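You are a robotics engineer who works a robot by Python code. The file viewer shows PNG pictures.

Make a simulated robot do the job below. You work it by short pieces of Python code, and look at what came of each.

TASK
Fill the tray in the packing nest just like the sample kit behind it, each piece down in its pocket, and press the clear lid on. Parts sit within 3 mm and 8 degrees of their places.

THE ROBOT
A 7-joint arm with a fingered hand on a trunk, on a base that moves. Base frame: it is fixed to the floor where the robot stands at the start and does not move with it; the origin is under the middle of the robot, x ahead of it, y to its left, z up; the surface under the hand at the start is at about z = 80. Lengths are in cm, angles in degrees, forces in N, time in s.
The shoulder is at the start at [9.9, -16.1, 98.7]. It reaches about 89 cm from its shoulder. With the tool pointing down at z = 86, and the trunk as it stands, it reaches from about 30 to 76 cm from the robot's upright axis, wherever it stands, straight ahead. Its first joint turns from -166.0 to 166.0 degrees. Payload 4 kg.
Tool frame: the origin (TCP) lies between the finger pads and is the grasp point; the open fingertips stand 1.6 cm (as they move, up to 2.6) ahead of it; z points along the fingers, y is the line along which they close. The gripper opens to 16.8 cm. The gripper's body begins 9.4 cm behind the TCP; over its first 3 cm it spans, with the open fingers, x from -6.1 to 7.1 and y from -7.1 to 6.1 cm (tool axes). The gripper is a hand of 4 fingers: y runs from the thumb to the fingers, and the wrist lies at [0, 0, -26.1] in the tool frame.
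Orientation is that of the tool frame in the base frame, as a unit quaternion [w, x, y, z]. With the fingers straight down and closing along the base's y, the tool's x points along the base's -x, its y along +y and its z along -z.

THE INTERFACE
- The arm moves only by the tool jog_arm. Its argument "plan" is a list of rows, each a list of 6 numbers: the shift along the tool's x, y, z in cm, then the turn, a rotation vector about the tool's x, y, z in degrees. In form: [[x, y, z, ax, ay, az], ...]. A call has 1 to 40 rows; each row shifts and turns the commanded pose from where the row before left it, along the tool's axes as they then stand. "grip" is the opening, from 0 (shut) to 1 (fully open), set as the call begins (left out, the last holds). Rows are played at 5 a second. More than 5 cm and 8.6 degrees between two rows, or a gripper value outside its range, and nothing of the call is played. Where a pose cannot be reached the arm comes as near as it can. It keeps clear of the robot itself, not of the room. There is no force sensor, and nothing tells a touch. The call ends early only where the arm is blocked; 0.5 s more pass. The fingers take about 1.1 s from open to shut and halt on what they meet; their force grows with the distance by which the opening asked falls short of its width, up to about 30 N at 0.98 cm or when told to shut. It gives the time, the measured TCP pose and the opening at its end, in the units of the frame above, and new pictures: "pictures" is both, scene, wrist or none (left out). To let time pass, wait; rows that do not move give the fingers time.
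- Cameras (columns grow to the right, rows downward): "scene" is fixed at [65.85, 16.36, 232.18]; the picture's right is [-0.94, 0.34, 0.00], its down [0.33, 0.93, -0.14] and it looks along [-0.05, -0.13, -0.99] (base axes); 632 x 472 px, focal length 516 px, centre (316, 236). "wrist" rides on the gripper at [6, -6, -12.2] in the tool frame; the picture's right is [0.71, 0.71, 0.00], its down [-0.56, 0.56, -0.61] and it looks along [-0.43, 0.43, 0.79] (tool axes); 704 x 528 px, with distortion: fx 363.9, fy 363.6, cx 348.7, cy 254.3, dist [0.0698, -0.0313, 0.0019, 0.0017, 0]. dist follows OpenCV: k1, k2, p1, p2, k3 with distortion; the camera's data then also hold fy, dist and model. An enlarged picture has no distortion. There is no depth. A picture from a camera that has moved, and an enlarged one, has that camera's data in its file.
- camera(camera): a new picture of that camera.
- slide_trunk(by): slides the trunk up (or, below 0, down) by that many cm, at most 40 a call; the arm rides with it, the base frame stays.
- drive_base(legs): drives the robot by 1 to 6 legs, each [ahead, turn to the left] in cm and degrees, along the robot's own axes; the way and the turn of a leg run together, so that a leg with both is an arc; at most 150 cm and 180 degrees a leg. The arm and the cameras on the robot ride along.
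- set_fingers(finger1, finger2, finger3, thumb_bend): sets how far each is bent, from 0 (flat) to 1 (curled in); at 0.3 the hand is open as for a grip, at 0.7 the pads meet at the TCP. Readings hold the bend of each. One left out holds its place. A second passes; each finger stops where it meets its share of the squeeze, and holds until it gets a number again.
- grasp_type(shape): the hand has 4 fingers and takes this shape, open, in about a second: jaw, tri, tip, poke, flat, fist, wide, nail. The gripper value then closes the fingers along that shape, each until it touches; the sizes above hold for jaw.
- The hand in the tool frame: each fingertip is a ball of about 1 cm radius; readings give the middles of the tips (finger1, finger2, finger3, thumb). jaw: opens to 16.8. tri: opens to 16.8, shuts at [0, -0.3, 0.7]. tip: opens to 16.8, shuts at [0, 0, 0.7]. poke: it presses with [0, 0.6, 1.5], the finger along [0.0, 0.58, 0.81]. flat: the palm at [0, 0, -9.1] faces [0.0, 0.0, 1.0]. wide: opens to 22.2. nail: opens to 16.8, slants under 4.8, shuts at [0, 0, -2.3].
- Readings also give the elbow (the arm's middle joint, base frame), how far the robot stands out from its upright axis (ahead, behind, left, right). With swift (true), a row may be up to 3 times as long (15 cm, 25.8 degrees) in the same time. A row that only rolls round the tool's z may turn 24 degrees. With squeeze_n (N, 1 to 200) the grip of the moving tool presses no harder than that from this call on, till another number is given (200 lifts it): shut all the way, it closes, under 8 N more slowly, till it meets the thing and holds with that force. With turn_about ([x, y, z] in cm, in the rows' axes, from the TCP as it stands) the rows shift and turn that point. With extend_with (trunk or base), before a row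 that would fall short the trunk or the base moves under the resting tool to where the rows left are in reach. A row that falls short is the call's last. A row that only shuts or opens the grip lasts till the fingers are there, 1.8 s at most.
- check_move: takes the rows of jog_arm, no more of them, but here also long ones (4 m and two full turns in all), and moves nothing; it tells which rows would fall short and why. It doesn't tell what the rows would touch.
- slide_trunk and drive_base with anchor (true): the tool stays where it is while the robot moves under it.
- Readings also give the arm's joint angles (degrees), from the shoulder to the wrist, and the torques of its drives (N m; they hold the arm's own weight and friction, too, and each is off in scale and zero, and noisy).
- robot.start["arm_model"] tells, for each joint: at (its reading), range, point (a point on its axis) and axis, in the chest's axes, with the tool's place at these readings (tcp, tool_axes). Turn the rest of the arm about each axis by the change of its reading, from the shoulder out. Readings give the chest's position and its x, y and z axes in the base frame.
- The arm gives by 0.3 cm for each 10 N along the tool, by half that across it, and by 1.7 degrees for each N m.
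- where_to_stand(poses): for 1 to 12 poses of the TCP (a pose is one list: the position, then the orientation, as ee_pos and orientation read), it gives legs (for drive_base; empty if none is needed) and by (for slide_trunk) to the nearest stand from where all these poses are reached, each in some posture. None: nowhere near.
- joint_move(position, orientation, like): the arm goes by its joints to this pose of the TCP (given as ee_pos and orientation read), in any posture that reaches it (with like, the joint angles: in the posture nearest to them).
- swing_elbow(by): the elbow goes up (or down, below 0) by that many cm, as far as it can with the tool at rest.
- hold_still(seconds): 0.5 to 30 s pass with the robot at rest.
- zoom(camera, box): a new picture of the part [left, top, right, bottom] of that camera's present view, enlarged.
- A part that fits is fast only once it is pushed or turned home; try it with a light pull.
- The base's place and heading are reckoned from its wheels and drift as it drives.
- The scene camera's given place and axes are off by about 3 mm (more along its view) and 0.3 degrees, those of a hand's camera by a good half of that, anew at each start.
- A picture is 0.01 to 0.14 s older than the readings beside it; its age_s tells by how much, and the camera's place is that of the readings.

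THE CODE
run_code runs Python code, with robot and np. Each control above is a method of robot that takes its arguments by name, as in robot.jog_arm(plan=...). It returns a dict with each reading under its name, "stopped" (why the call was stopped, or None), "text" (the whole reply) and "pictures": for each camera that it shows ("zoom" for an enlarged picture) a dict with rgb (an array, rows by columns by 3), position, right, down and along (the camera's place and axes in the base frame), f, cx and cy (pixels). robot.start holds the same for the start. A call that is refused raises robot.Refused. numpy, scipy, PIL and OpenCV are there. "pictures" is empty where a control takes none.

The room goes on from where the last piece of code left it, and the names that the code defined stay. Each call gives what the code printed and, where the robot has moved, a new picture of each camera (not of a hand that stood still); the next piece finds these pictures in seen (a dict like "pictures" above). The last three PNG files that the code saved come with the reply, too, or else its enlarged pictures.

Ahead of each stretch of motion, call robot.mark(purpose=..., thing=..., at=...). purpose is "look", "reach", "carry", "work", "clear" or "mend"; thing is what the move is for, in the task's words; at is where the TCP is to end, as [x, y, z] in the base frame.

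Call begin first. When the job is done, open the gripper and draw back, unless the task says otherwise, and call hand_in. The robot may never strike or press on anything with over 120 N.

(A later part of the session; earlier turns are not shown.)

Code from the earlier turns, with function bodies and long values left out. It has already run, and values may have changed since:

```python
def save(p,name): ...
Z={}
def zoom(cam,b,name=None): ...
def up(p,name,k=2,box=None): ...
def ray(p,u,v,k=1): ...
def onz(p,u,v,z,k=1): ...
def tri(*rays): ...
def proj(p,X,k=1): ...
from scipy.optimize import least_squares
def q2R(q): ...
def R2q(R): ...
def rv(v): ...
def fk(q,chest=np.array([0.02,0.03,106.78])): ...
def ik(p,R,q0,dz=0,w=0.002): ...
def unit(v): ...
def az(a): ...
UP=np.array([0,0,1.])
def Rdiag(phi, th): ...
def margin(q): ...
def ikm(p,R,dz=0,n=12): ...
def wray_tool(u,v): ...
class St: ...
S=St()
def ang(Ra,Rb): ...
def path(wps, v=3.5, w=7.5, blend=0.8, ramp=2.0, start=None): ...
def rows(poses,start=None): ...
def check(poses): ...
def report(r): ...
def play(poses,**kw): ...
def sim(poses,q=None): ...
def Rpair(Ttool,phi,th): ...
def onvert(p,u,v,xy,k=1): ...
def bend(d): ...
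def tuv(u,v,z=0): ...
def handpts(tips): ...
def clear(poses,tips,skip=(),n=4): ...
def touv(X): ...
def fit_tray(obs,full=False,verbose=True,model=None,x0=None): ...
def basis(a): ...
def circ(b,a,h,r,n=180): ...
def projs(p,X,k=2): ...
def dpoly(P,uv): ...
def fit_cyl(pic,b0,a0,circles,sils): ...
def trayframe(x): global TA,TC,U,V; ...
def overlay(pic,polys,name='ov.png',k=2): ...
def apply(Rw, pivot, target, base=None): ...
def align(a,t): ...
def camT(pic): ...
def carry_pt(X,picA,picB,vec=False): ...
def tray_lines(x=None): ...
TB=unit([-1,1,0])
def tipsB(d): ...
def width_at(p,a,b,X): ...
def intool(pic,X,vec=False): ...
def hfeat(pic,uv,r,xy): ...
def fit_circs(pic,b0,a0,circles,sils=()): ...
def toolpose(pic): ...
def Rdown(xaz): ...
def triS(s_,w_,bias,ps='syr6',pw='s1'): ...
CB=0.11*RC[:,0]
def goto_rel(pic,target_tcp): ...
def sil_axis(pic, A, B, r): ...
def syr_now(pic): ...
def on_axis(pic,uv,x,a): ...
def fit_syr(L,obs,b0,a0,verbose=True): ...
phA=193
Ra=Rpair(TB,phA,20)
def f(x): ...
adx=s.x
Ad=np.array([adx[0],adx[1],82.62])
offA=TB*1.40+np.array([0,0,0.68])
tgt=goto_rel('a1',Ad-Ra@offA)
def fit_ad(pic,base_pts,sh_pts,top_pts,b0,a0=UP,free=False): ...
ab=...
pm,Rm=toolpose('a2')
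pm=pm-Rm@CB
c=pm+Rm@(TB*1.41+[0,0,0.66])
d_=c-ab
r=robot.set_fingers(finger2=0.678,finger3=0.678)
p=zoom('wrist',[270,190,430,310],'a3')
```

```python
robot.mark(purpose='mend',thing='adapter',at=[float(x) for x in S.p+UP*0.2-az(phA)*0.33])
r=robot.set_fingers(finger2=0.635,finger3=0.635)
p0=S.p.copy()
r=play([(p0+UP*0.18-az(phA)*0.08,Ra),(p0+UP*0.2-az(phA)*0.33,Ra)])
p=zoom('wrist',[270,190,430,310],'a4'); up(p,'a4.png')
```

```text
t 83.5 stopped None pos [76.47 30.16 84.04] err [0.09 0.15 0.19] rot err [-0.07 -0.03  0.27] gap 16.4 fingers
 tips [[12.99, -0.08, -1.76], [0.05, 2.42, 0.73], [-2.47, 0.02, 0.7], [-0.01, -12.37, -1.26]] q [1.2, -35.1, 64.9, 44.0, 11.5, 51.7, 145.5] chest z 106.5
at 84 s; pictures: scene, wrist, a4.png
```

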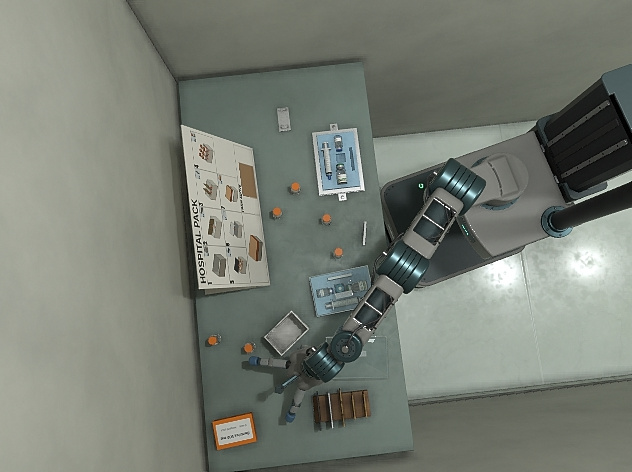

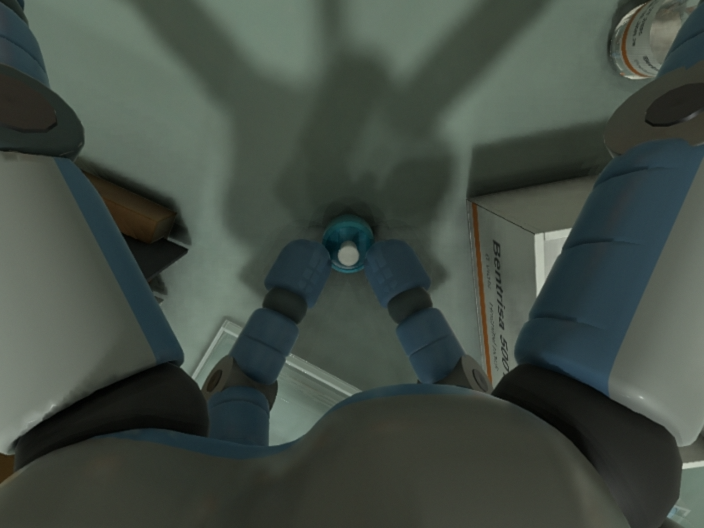

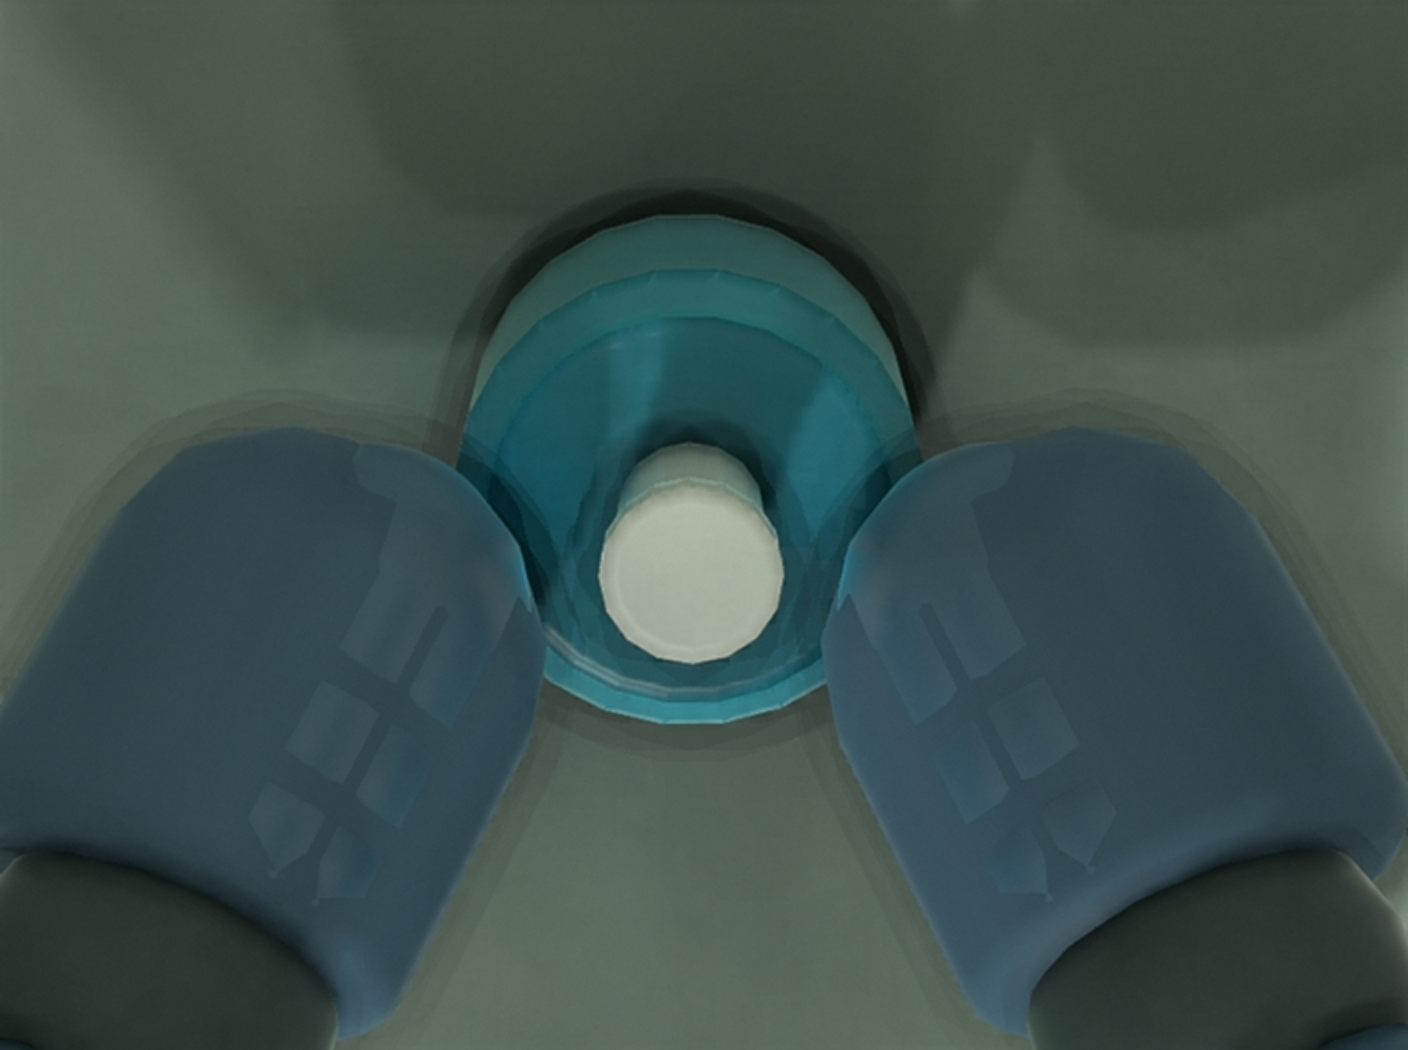

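```python
ab,aa=fit_ad('a4',[(692,213),(545,266),(838,266)],[(692,269),(530,329),(852,329),(692,724)],[(598,572),(784,572),(692,663),(692,478)],ab)
pm,Rm=toolpose('a4'); pm=pm-Rm@CB; c=pm+Rm@(TB*1.41+[0,0,0.70]); d_=c-ab
print(ab,'pinch centre: up',d_[2],'fwd',-d_@az(phA),'right',d_@Z['a4']['right'])
```

```text
[0.4 0.3 1.4 1.3 0.7 0.6 1.9 0.7 1.7 1.1 4.7]
[75.36 29.96 80.07] pinch centre: up 2.705982771251243 fwd 0.15570566007760364 right -0.09224890673025919
at 84 s; pictures: none, as the robot has not moved
```

```python
robot.mark(purpose='reach',thing='adapter',at=[float(x) for x in S.p-UP*0.12])
r=play([(S.p-UP*0.12+0.04*np.array(Z['a4']['right']),Ra)])
r=robot.set_fingers(finger2=0.678,finger3=0.678)
r=robot.hold_still(seconds=1.0); S.r=r; report(r)
p=zoom('wrist',[270,190,430,310],'a5'); up(p,'a5.png')
```

```text
t 84.0 stopped None pos [76.51 30.07 83.82] err [0.12 0.1  0.09] rot err [-0.05 -0.02  0.16] gap 16.4 fingers
 tips [[12.99, -0.08, -1.76], [0.05, 2.42, 0.73], [-2.47, 0.02, 0.7], [-0.01, -12.37, -1.26]] q [1.4, -35.4, 64.9, 44.3, 11.4, 51.4, 145.6] chest z 106.5
t 86.3 stopped None pos [76.51 30.1  83.84] err [0.12 0.13 0.11] rot err [-0.05 -0.02  0.16] gap 16.4 fingers
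 tips [[12.99, -0.08, -1.76], [-0.04, 1.63, 0.73], [-1.62, 0.03, 0.7], [-0.01, -12.37, -1.26]] q [1.4, -35.4, 64.9, 44.3, 11.4, 51.4, 145.6] chest z 106.5
at 86 s; pictures: scene, wrist, a5.png
```

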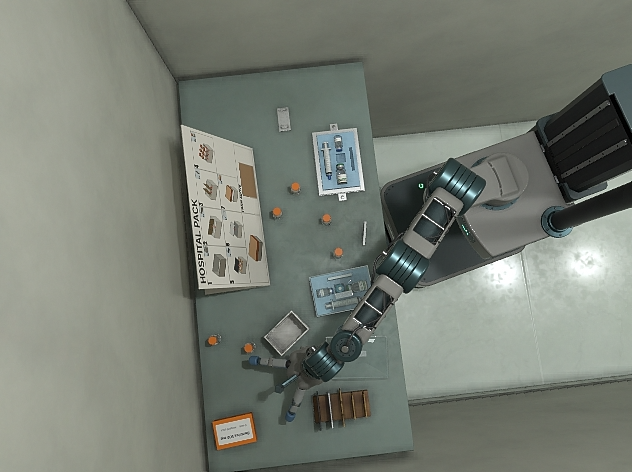

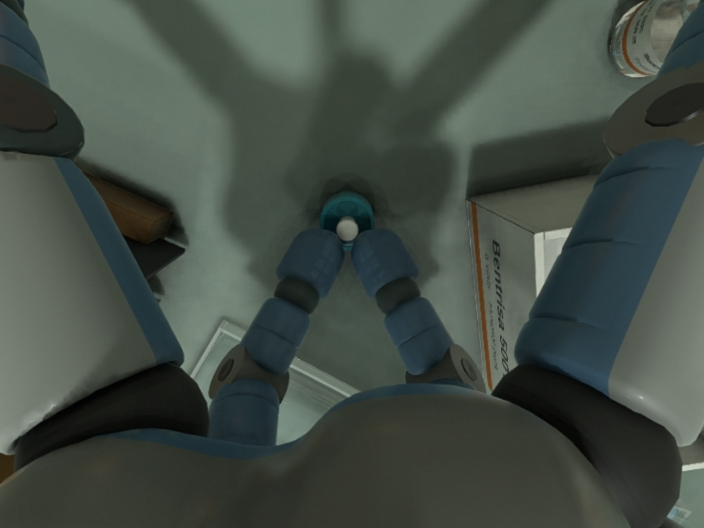

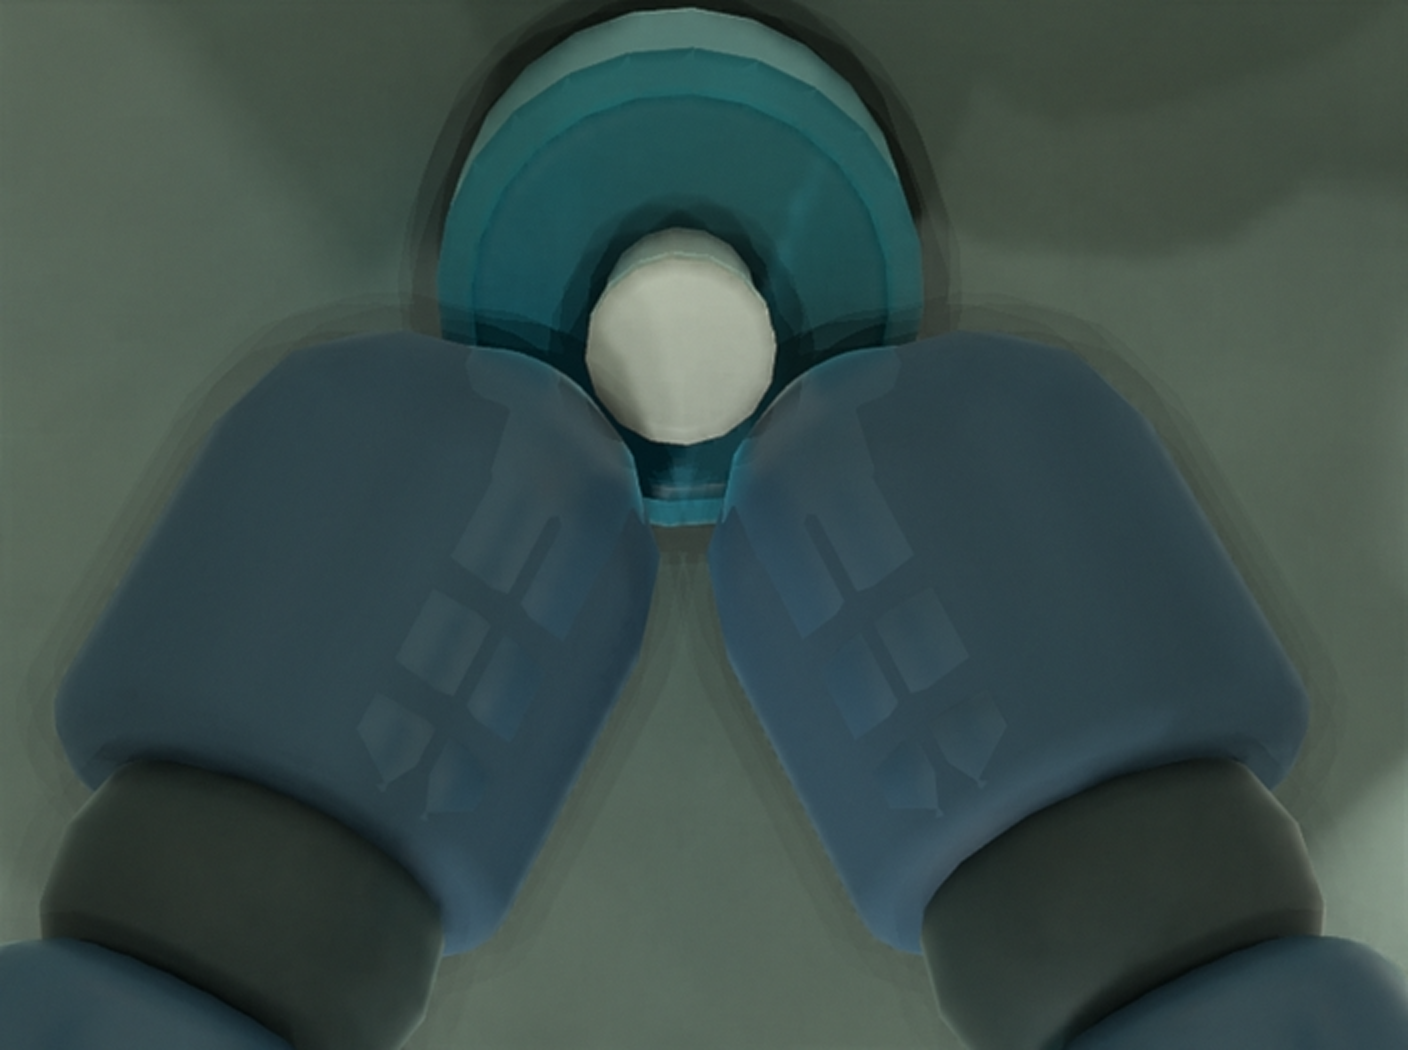

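```python
ab,aa=fit_ad('a5',[(688,8),(540,62),(835,62)],[(688,47),(438,290),(923,290),(684,527)],[(586,350),(777,346),(682,445),(682,252)],ab+[1,0.2,0])
print(ab)
offA=TB*2.3+np.array([0,0,0.70])
tgt=goto_rel('a5',ab+UP*1.2-az(phA)*0.15-Ra@offA); print(tgt-S.p,clear([(tgt,Ra)],tipsB(3.8),skip=('adapter',)))
robot.mark(purpose='mend',thing='adapter',at=[float(x) for x in tgt])
r=robot.set_fingers(finger2=0.563,finger3=0.563); print(r['fingertips'])
if abs(r['fingertips'][1][1])<3.5 or abs(r['fingertips'][2][0])<3.5: r=robot.hold_still(seconds=0.8); print(r['fingertips'])
assert abs(r['fingertips'][1][1])>3.45 and abs(r['fingertips'][2][0])>3.45
r=play(path([(tgt+UP*1.0,Ra),(tgt,Ra)],v=0.8,blend=0.5))
p=zoom('wrist',[260,190,440,325],'a6'); up(p,'a6.png')
```

```text
[0.2 3.5 3.2 0.4 0.4 2.9 2.8 1.1 1.9 0.9 3.4]
[76.3  30.31 80.09]
[ 1.99  0.4  -1.08] [('table', (0.07, 0, 7)), ('box', (0.75, 0, 10)), ('o5', (1.52, 0, 0)), ('lid', (2.3, 0, 17))]
[[12.99, -0.08, -1.76], [-0.01, 2.19, 0.71], [-2.18, 0.01, 0.72], [-0.01, -12.37, -1.26]]
[[12.99, -0.08, -1.76], [0.03, 2.59, 0.59], [-2.6, 0.01, 0.61], [-0.01, -12.37, -1.26]]
Traceback (most recent call last):
  File "code79", line 9, in <module>
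    assert abs(r['fingertips'][1][1])>3.45 and abs(r['fingertips'][2][0])>3.45
           ^^^^^^^^^^^^^^^^^^^^^^^^^^^^^^^^^^^^^^^^^^^^^^^^^^^^^^^^^^^^^^^^^^^
AssertionError
at 88 s; pictures: scene, wrist
```

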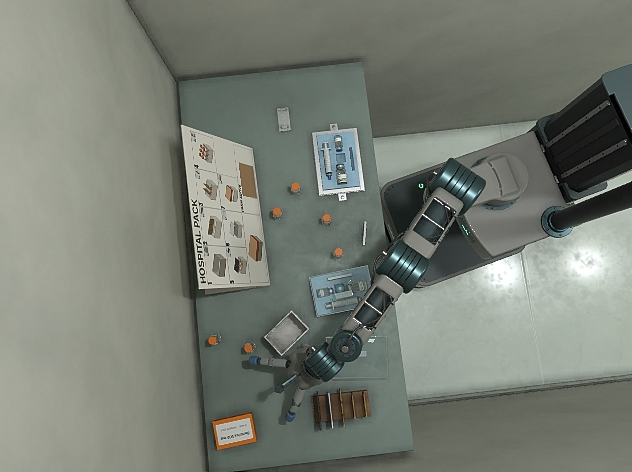

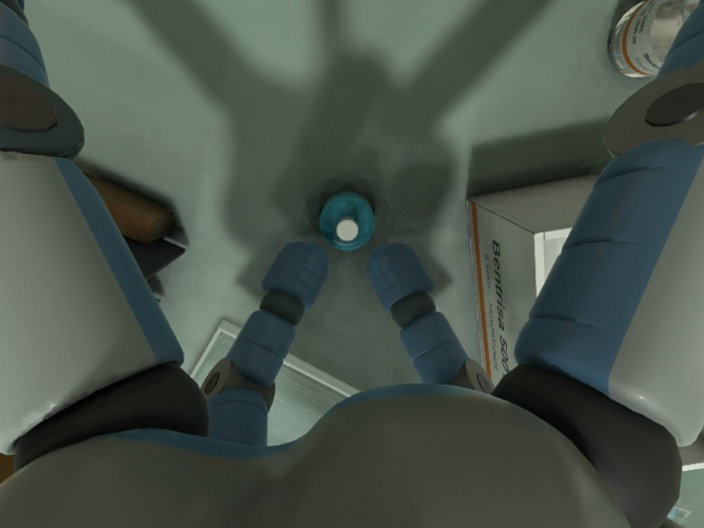

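```python
r=play([(S.p,S.R)]*4,squeeze_n=20)
if abs(r['fingertips'][1][1])<3.6 or abs(r['fingertips'][2][0])<3.6: r=robot.hold_still(seconds=1.0); print(r['fingertips'])
assert abs(r['fingertips'][1][1])>3.5 and abs(r['fingertips'][2][0])>3.5
r=play(path([(tgt+UP*1.0,Ra),(tgt,Ra)],v=0.8,blend=0.5),squeeze_n=10)
p=zoom('wrist',[260,190,440,325],'a6'); up(p,'a6.png')
```

```text
t 89.4 stopped None pos [76.51 30.1  83.84] err [0.12 0.13 0.11] rot err [-0.05 -0.02  0.16] gap 16.32 fingers
 tips [[12.76, -0.01, -1.69], [0.02, 3.84, 0.64], [-3.77, 0.06, 0.65], [-0.01, -12.37, -1.26]] q [1.4, -35.4, 64.9, 44.3, 11.4, 51.4, 145.6] chest z 106.5
t 90.9 stopped None pos [78.47 30.51 82.75] err [0.09 0.14 0.1 ] rot err [-0.05 -0.02  0.16] gap 16.35 fingers
 tips [[12.9, 0.06, -1.74], [0.02, 3.84, 0.64], [-3.77, 0.06, 0.65], [-0.01, -12.37, -1.26]] q [-5.4, -25.8, 70.6, 35.6, 10.6, 54.2, 143.3] chest z 106.5
at 91 s; pictures: scene, wrist, a6.png
```

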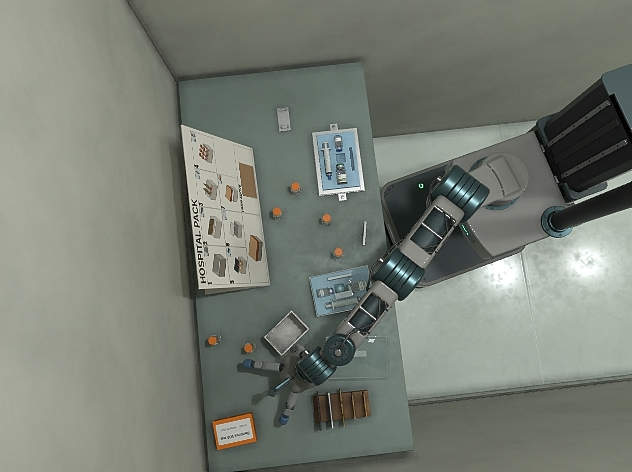

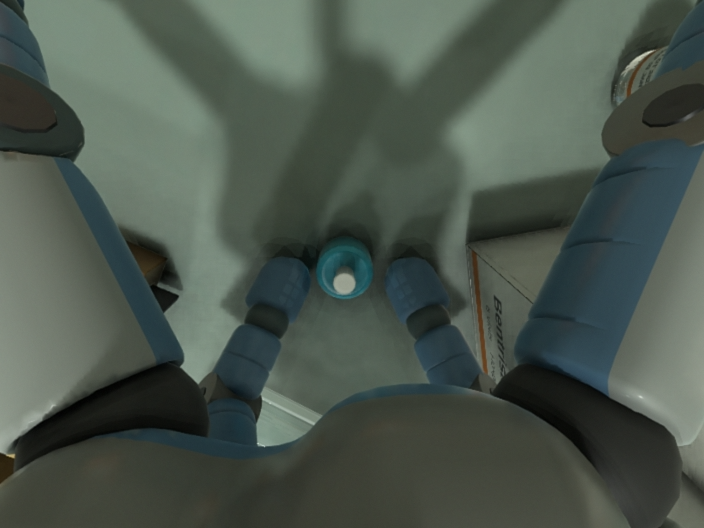

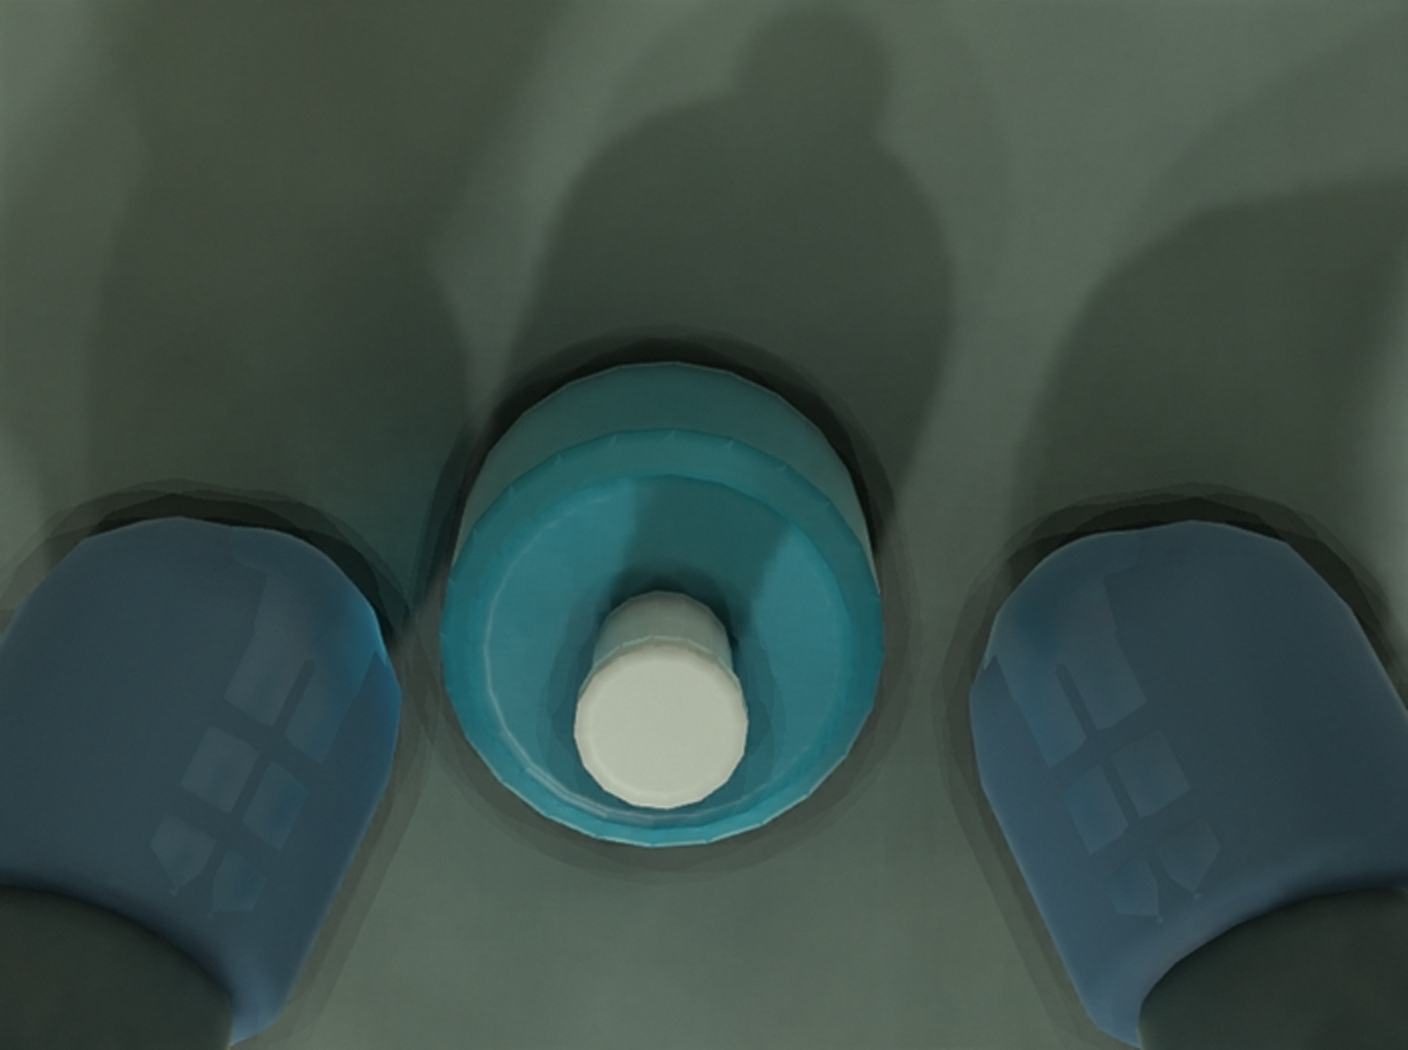

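```python
ab,aa=fit_ad('a6',[(665,361),(525,412),(805,412)],[(665,429),(440,638),(885,640),(662,847)],[(574,722),(749,722),(661,808),(661,636)],ab)
pm,Rm=toolpose('a6'); pm=pm-Rm@CB; c=pm+Rm@(TB*2.3+[0,0,0.68]); d_=c-ab
print(ab,'pinch centre: up',d_[2],'fwd',-d_@az(phA),'right',d_@Z['a6']['right'])
r=play([(S.p-0.13*np.array(Z['a6']['right'])-az(phA)*0.1,Ra)])
r=robot.set_fingers(finger2=0.617,finger3=0.617)
r=robot.hold_still(seconds=0.6); S.r=r; report(r)
p=zoom('wrist',[260,190,440,325],'a7'); up(p,'a7.png')
```

```text
[0.8 0.2 0.4 2.1 0.6 0.6 2.9 1.7 0.8 1.1 6.1]
[76.33 30.23 80.05] pinch centre: up 1.1910114361047164 fwd 0.1368175482338045 right 0.07554594763460182
t 91.5 stopped None pos [78.46 30.62 82.9 ] err [0.01 0.1  0.25] rot err [-0.05 -0.02  0.16] gap 16.35 fingers
 tips [[12.9, 0.06, -1.74], [0.02, 3.84, 0.64], [-4.02, -0.05, 0.62], [-0.01, -12.37, -1.26]] q [-5.8, -25.4, 70.8, 35.2, 10.7, 54.4, 143.2] chest z 106.5
t 93.4 stopped None pos [78.45 30.63 82.92] err [0.   0.11 0.27] rot err [-0.05 -0.02  0.16] gap 16.35 fingers
 tips [[12.9, 0.06, -1.74], [-0.01, 2.89, 0.73], [-3.59, -0.01, 0.85], [-0.01, -12.37, -1.26]] q [-5.8, -25.4, 70.8, 35.2, 10.6, 54.4, 143.3] chest z 106.5
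at 93 s; pictures: scene, wrist, a7.png
```

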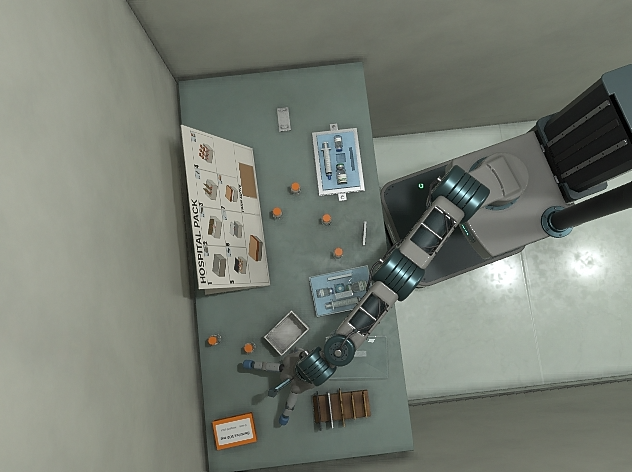

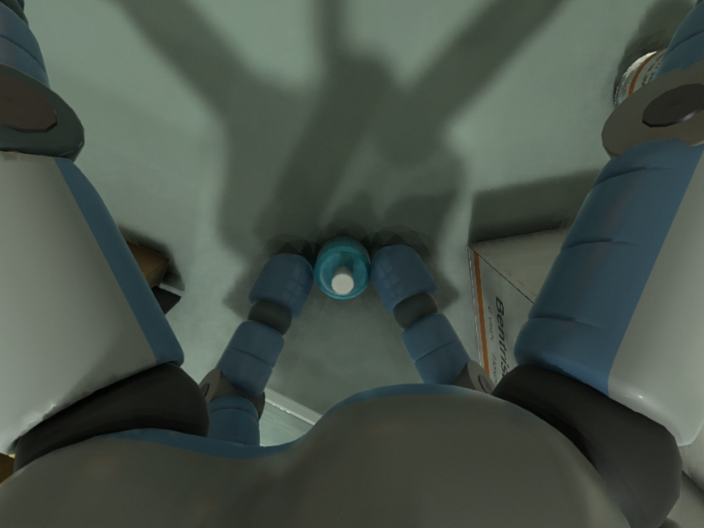

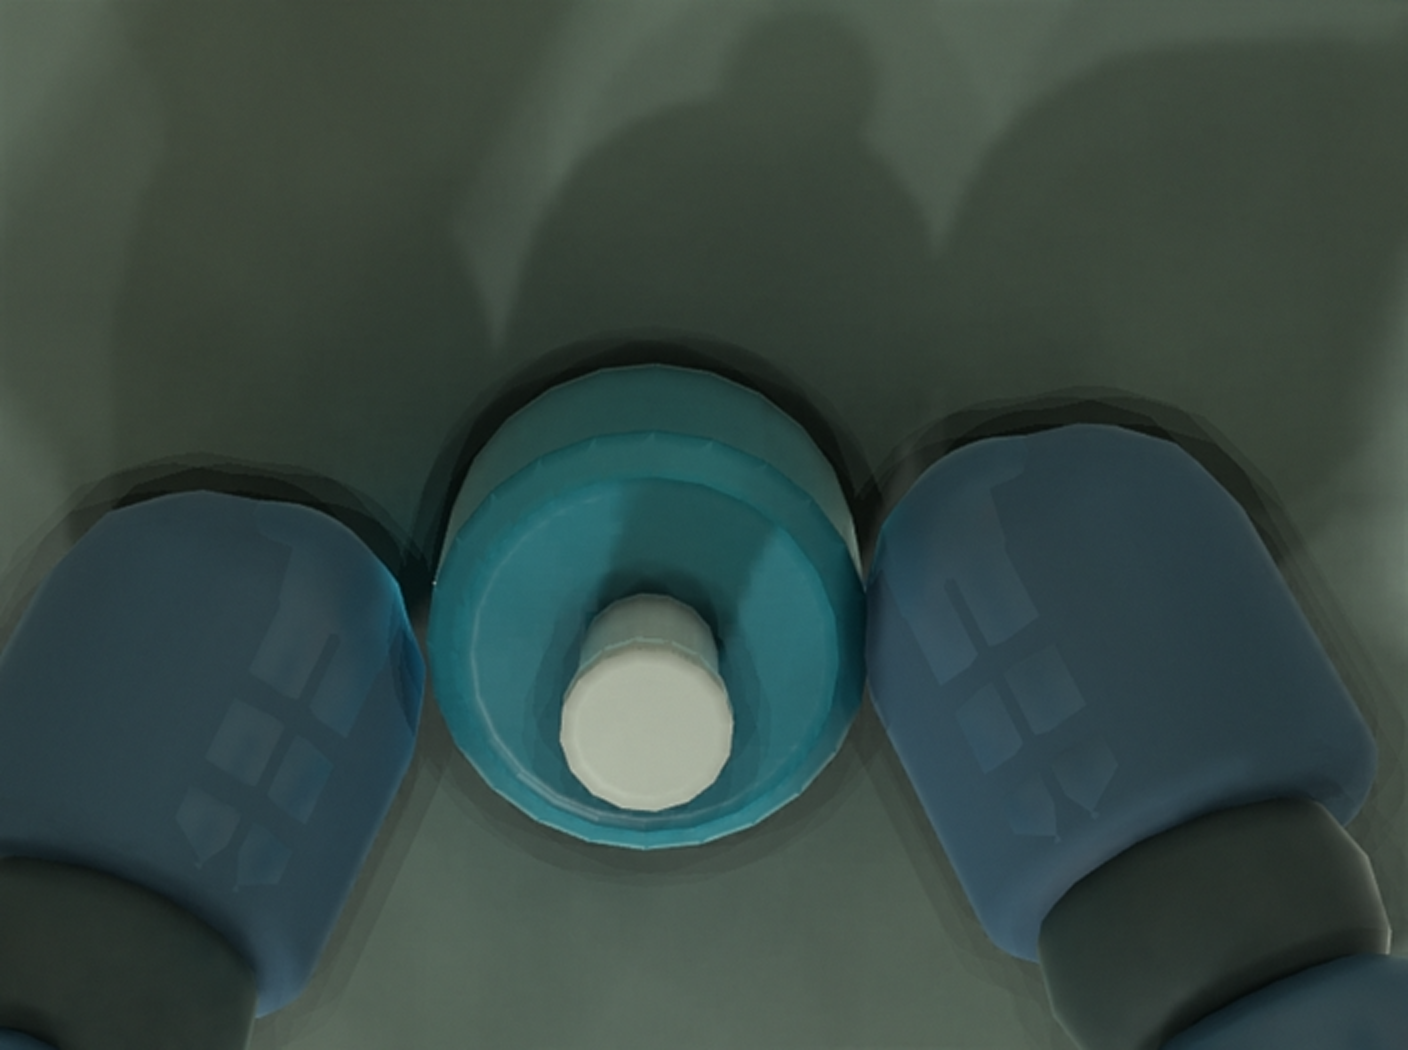

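```python
r=robot.set_fingers(finger3=0.617); S.r=r; report(r)
p=zoom('wrist',[260,190,440,325],'a8'); up(p,'a8.png')
```

```text
t 94.3 stopped None pos [78.46 30.62 82.89] err [0.01 0.1  0.24] rot err [-0.05 -0.02  0.16] gap 16.35 fingers
 tips [[12.9, 0.06, -1.74], [-0.01, 2.89, 0.73], [-3.44, -0.04, 0.79], [-0.01, -12.37, -1.26]] q [-5.8, -25.4, 70.8, 35.3, 10.7, 54.3, 143.2] chest z 106.5
at 94 s; pictures: scene, wrist, a8.png
```

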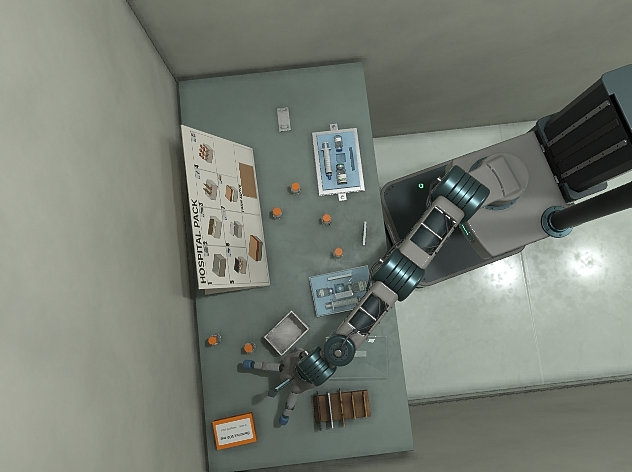

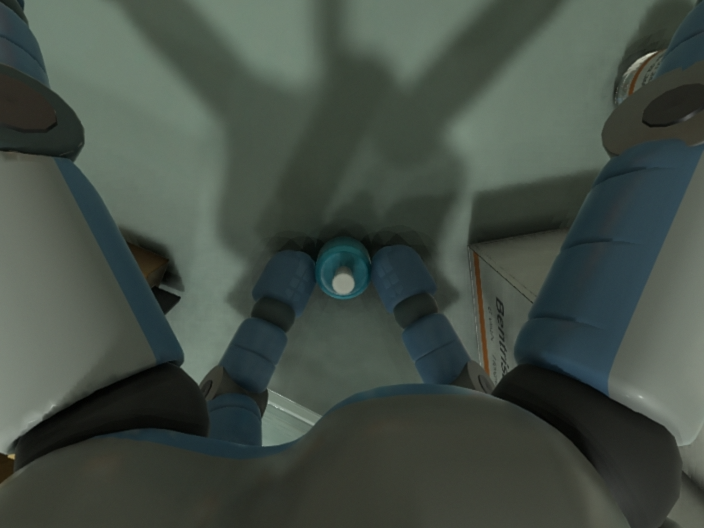

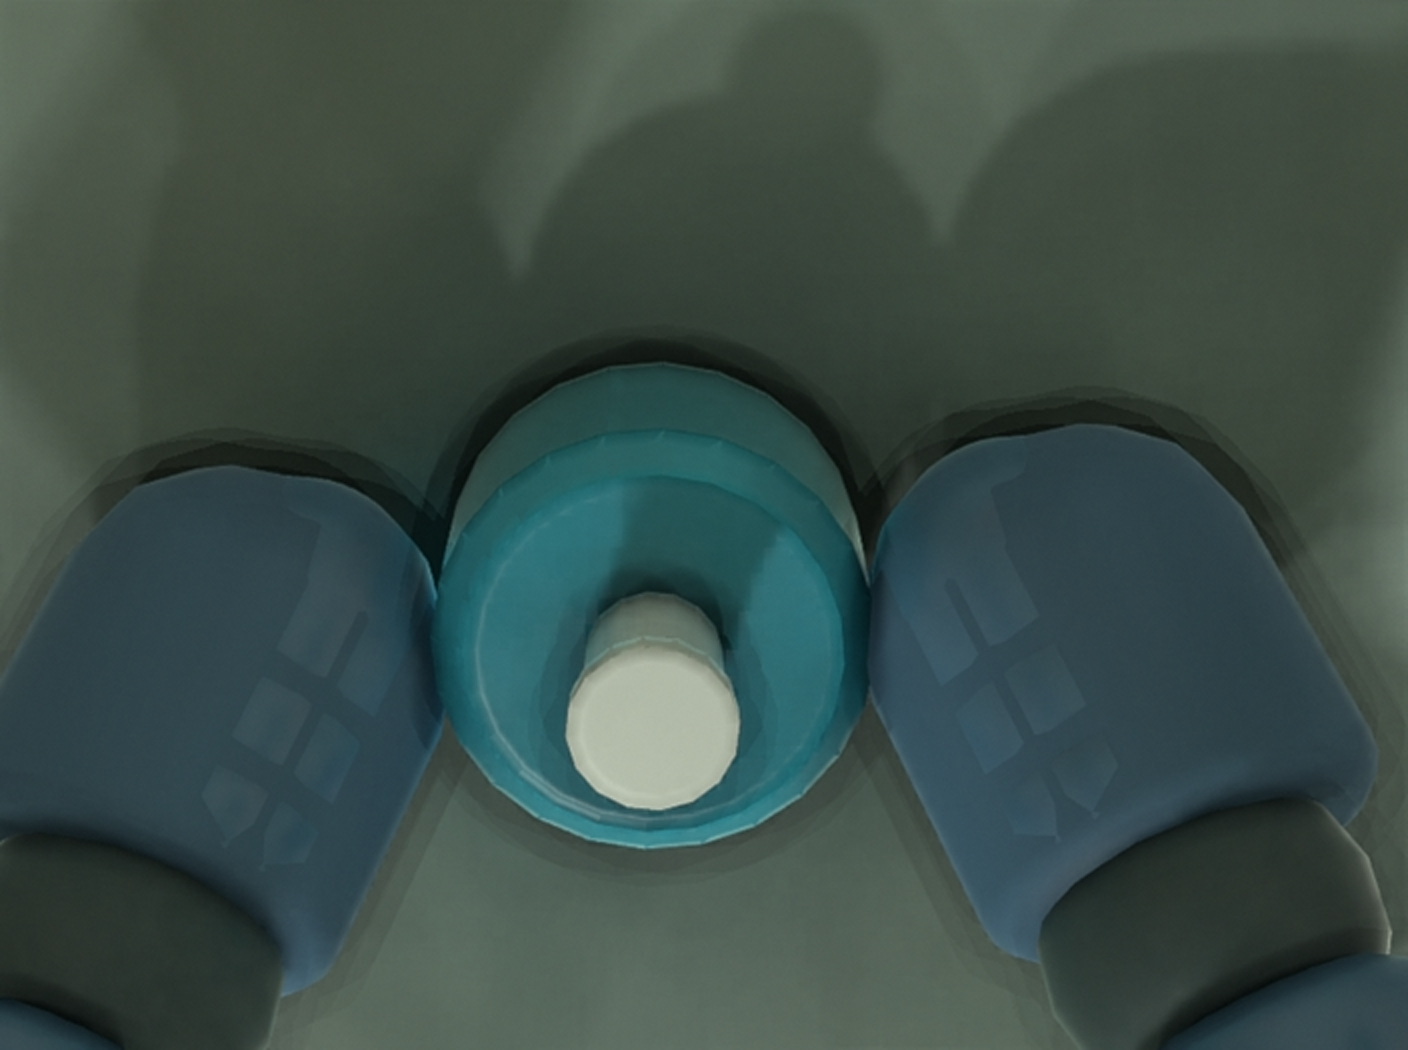

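```python
r=robot.hold_still(seconds=1.0); S.r=r; report(r)
p=zoom('wrist',[260,190,440,325],'a9'); up(p,'a9.png')
```

```text
t 95.3 stopped None pos [78.46 30.62 82.89] err [0.01 0.1  0.24] rot err [-0.05 -0.02  0.16] gap 16.35 fingers
 tips [[12.9, 0.06, -1.74], [-0.01, 2.89, 0.73], [-3.44, -0.04, 0.79], [-0.01, -12.37, -1.26]] q [-5.8, -25.4, 70.8, 35.3, 10.7, 54.3, 143.2] chest z 106.5
at 95 s; pictures: scene, wrist, a9.png
```

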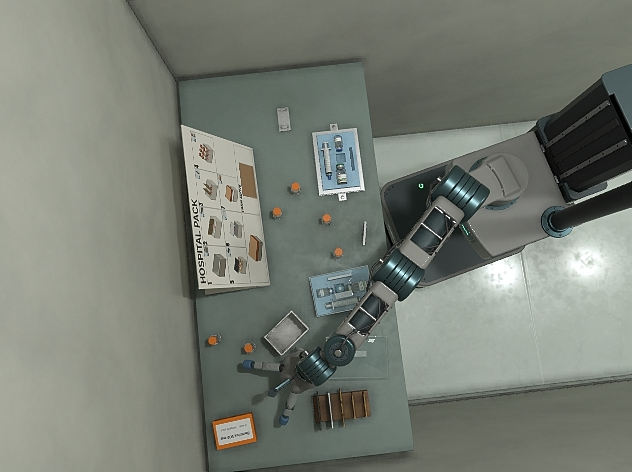

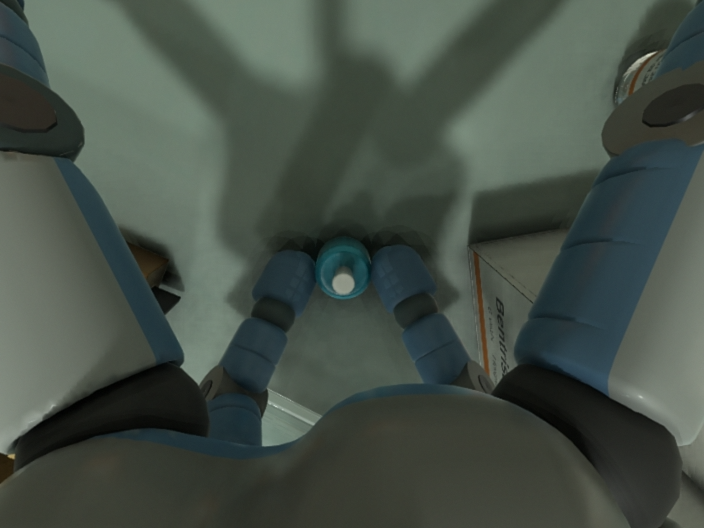

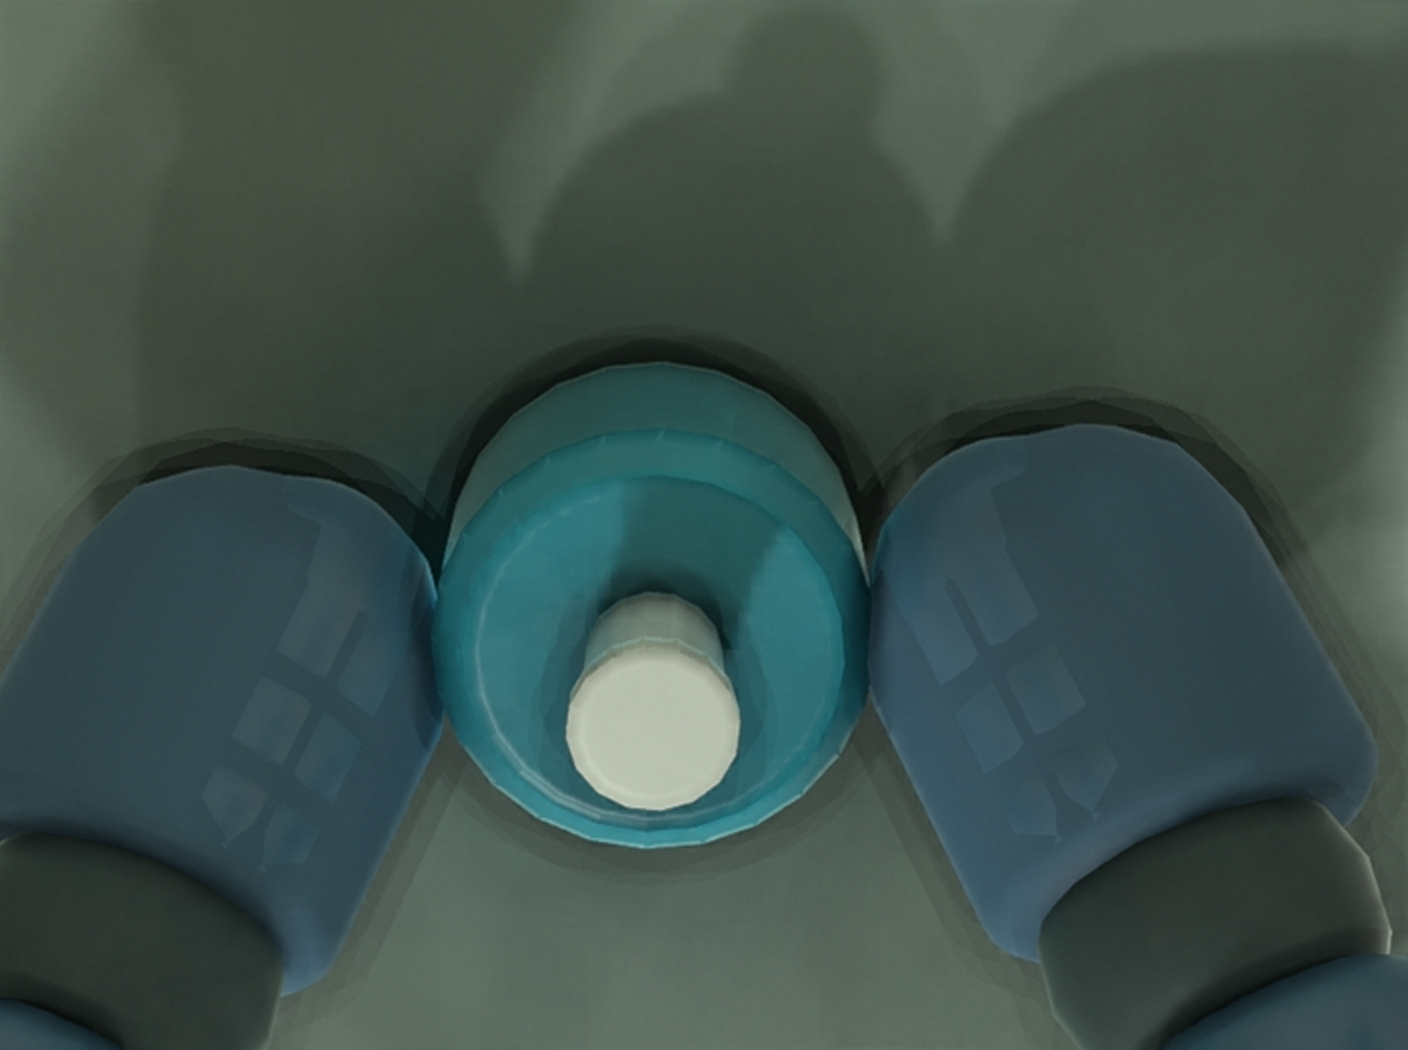

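```python
print(S.r['bend'])
r=robot.set_fingers(finger1=0.0,finger3=0.617); S.r=r; report(r); print(r['bend'])
p=zoom('wrist',[260,190,440,325],'a9'); up(p,'a9.png')
```

```text
[0.0, 0.61, 0.58, 0.06]
t 96.4 stopped None pos [78.46 30.62 82.89] err [0.01 0.1  0.24] rot err [-0.05 -0.02  0.16] gap 16.48 fingers
 tips [[13.07, 0.0, -2.0], [-0.01, 2.89, 0.73], [-2.83, -0.01, 0.68], [-0.01, -12.37, -1.26]] q [-5.8, -25.4, 70.8, 35.3, 10.7, 54.3, 143.2] chest z 106.5
[0.0, 0.61, 0.61, 0.06]
at 96 s; pictures: scene, wrist, a9.png
```

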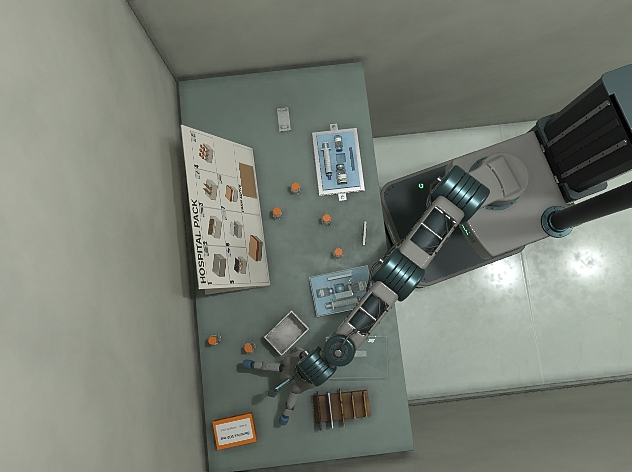

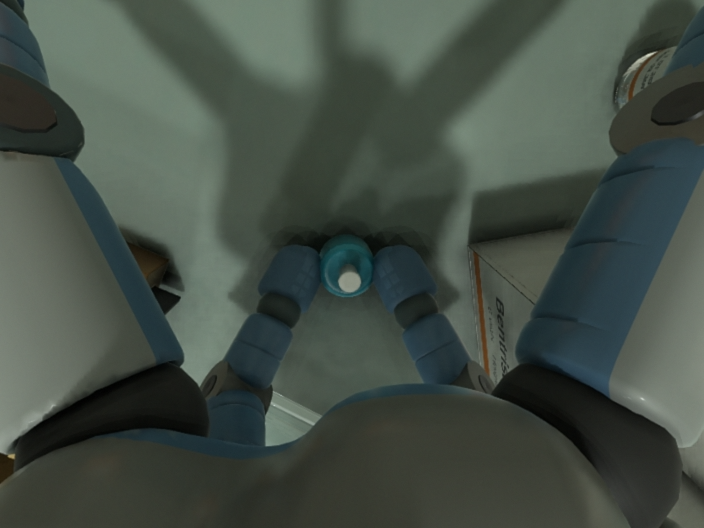

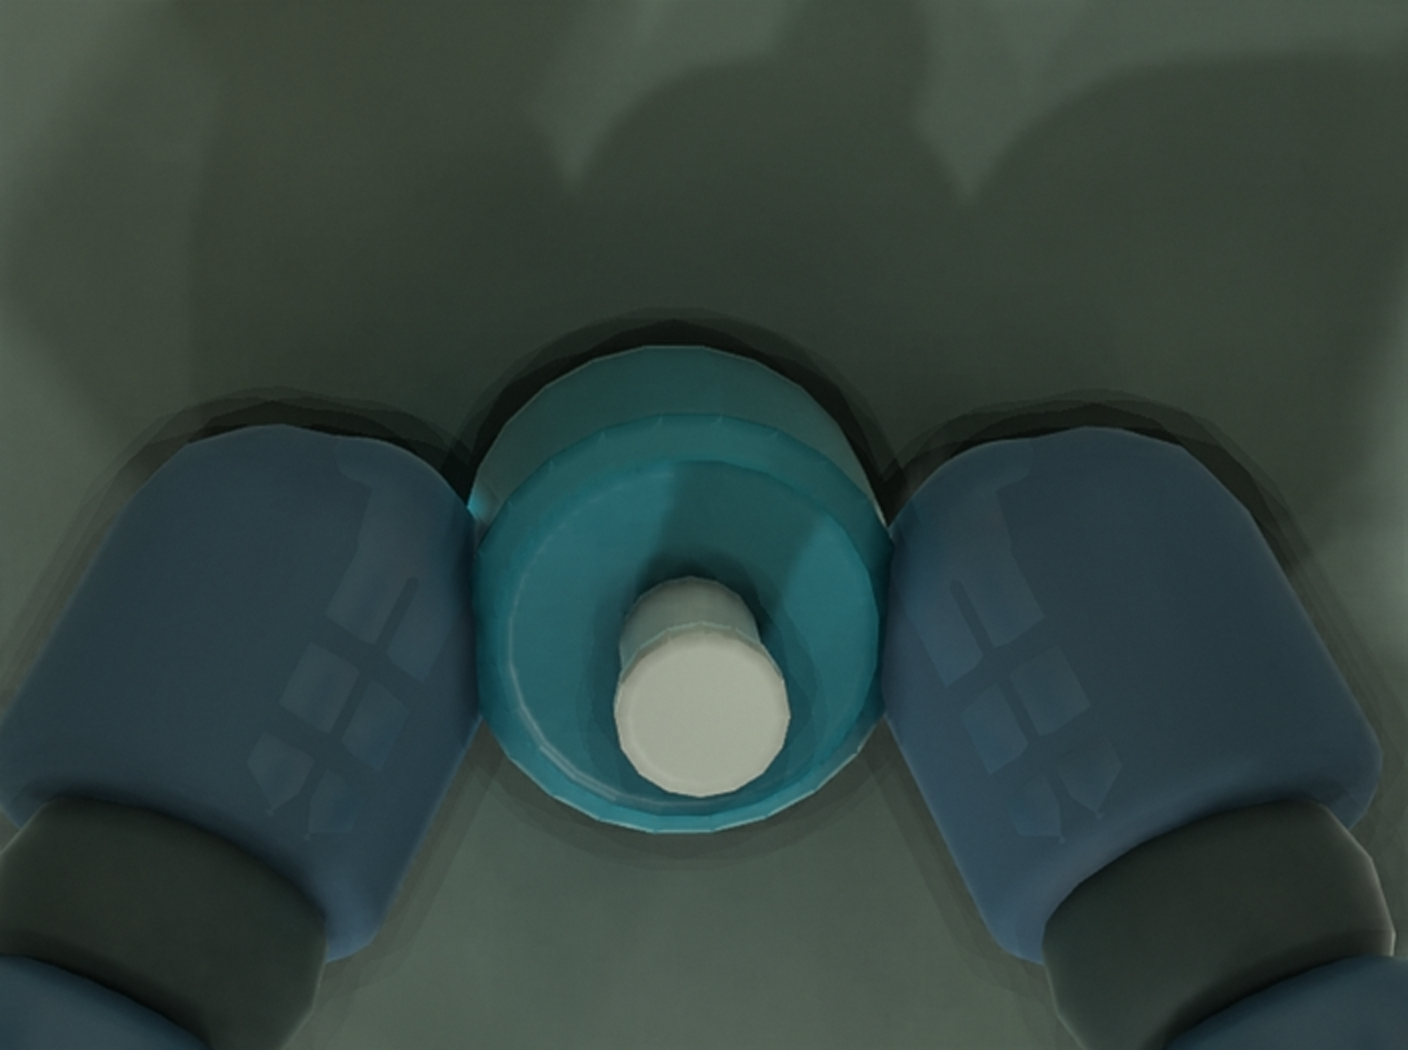

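```python
robot.mark(purpose='carry',thing='adapter',at=[43.4,-21.7,84.3])
r=play(path([(S.p+UP*2,Ra)],v=1.0))
p=zoom('wrist',[260,190,440,325],'a10'); up(p,'a10.png')
```

```text
t 97.5 stopped None pos [78.64 30.59 84.78] err [0.19 0.07 0.13] rot err [-0.05 -0.02  0.16] gap 16.48 fingers
 tips [[13.07, 0.0, -2.0], [-0.01, 2.89, 0.73], [-2.83, -0.01, 0.68], [-0.01, -12.37, -1.26]] q [-6.6, -24.3, 69.0, 34.6, 11.2, 56.7, 142.3] chest z 106.5
at 98 s; pictures: scene, wrist, a10.png
```

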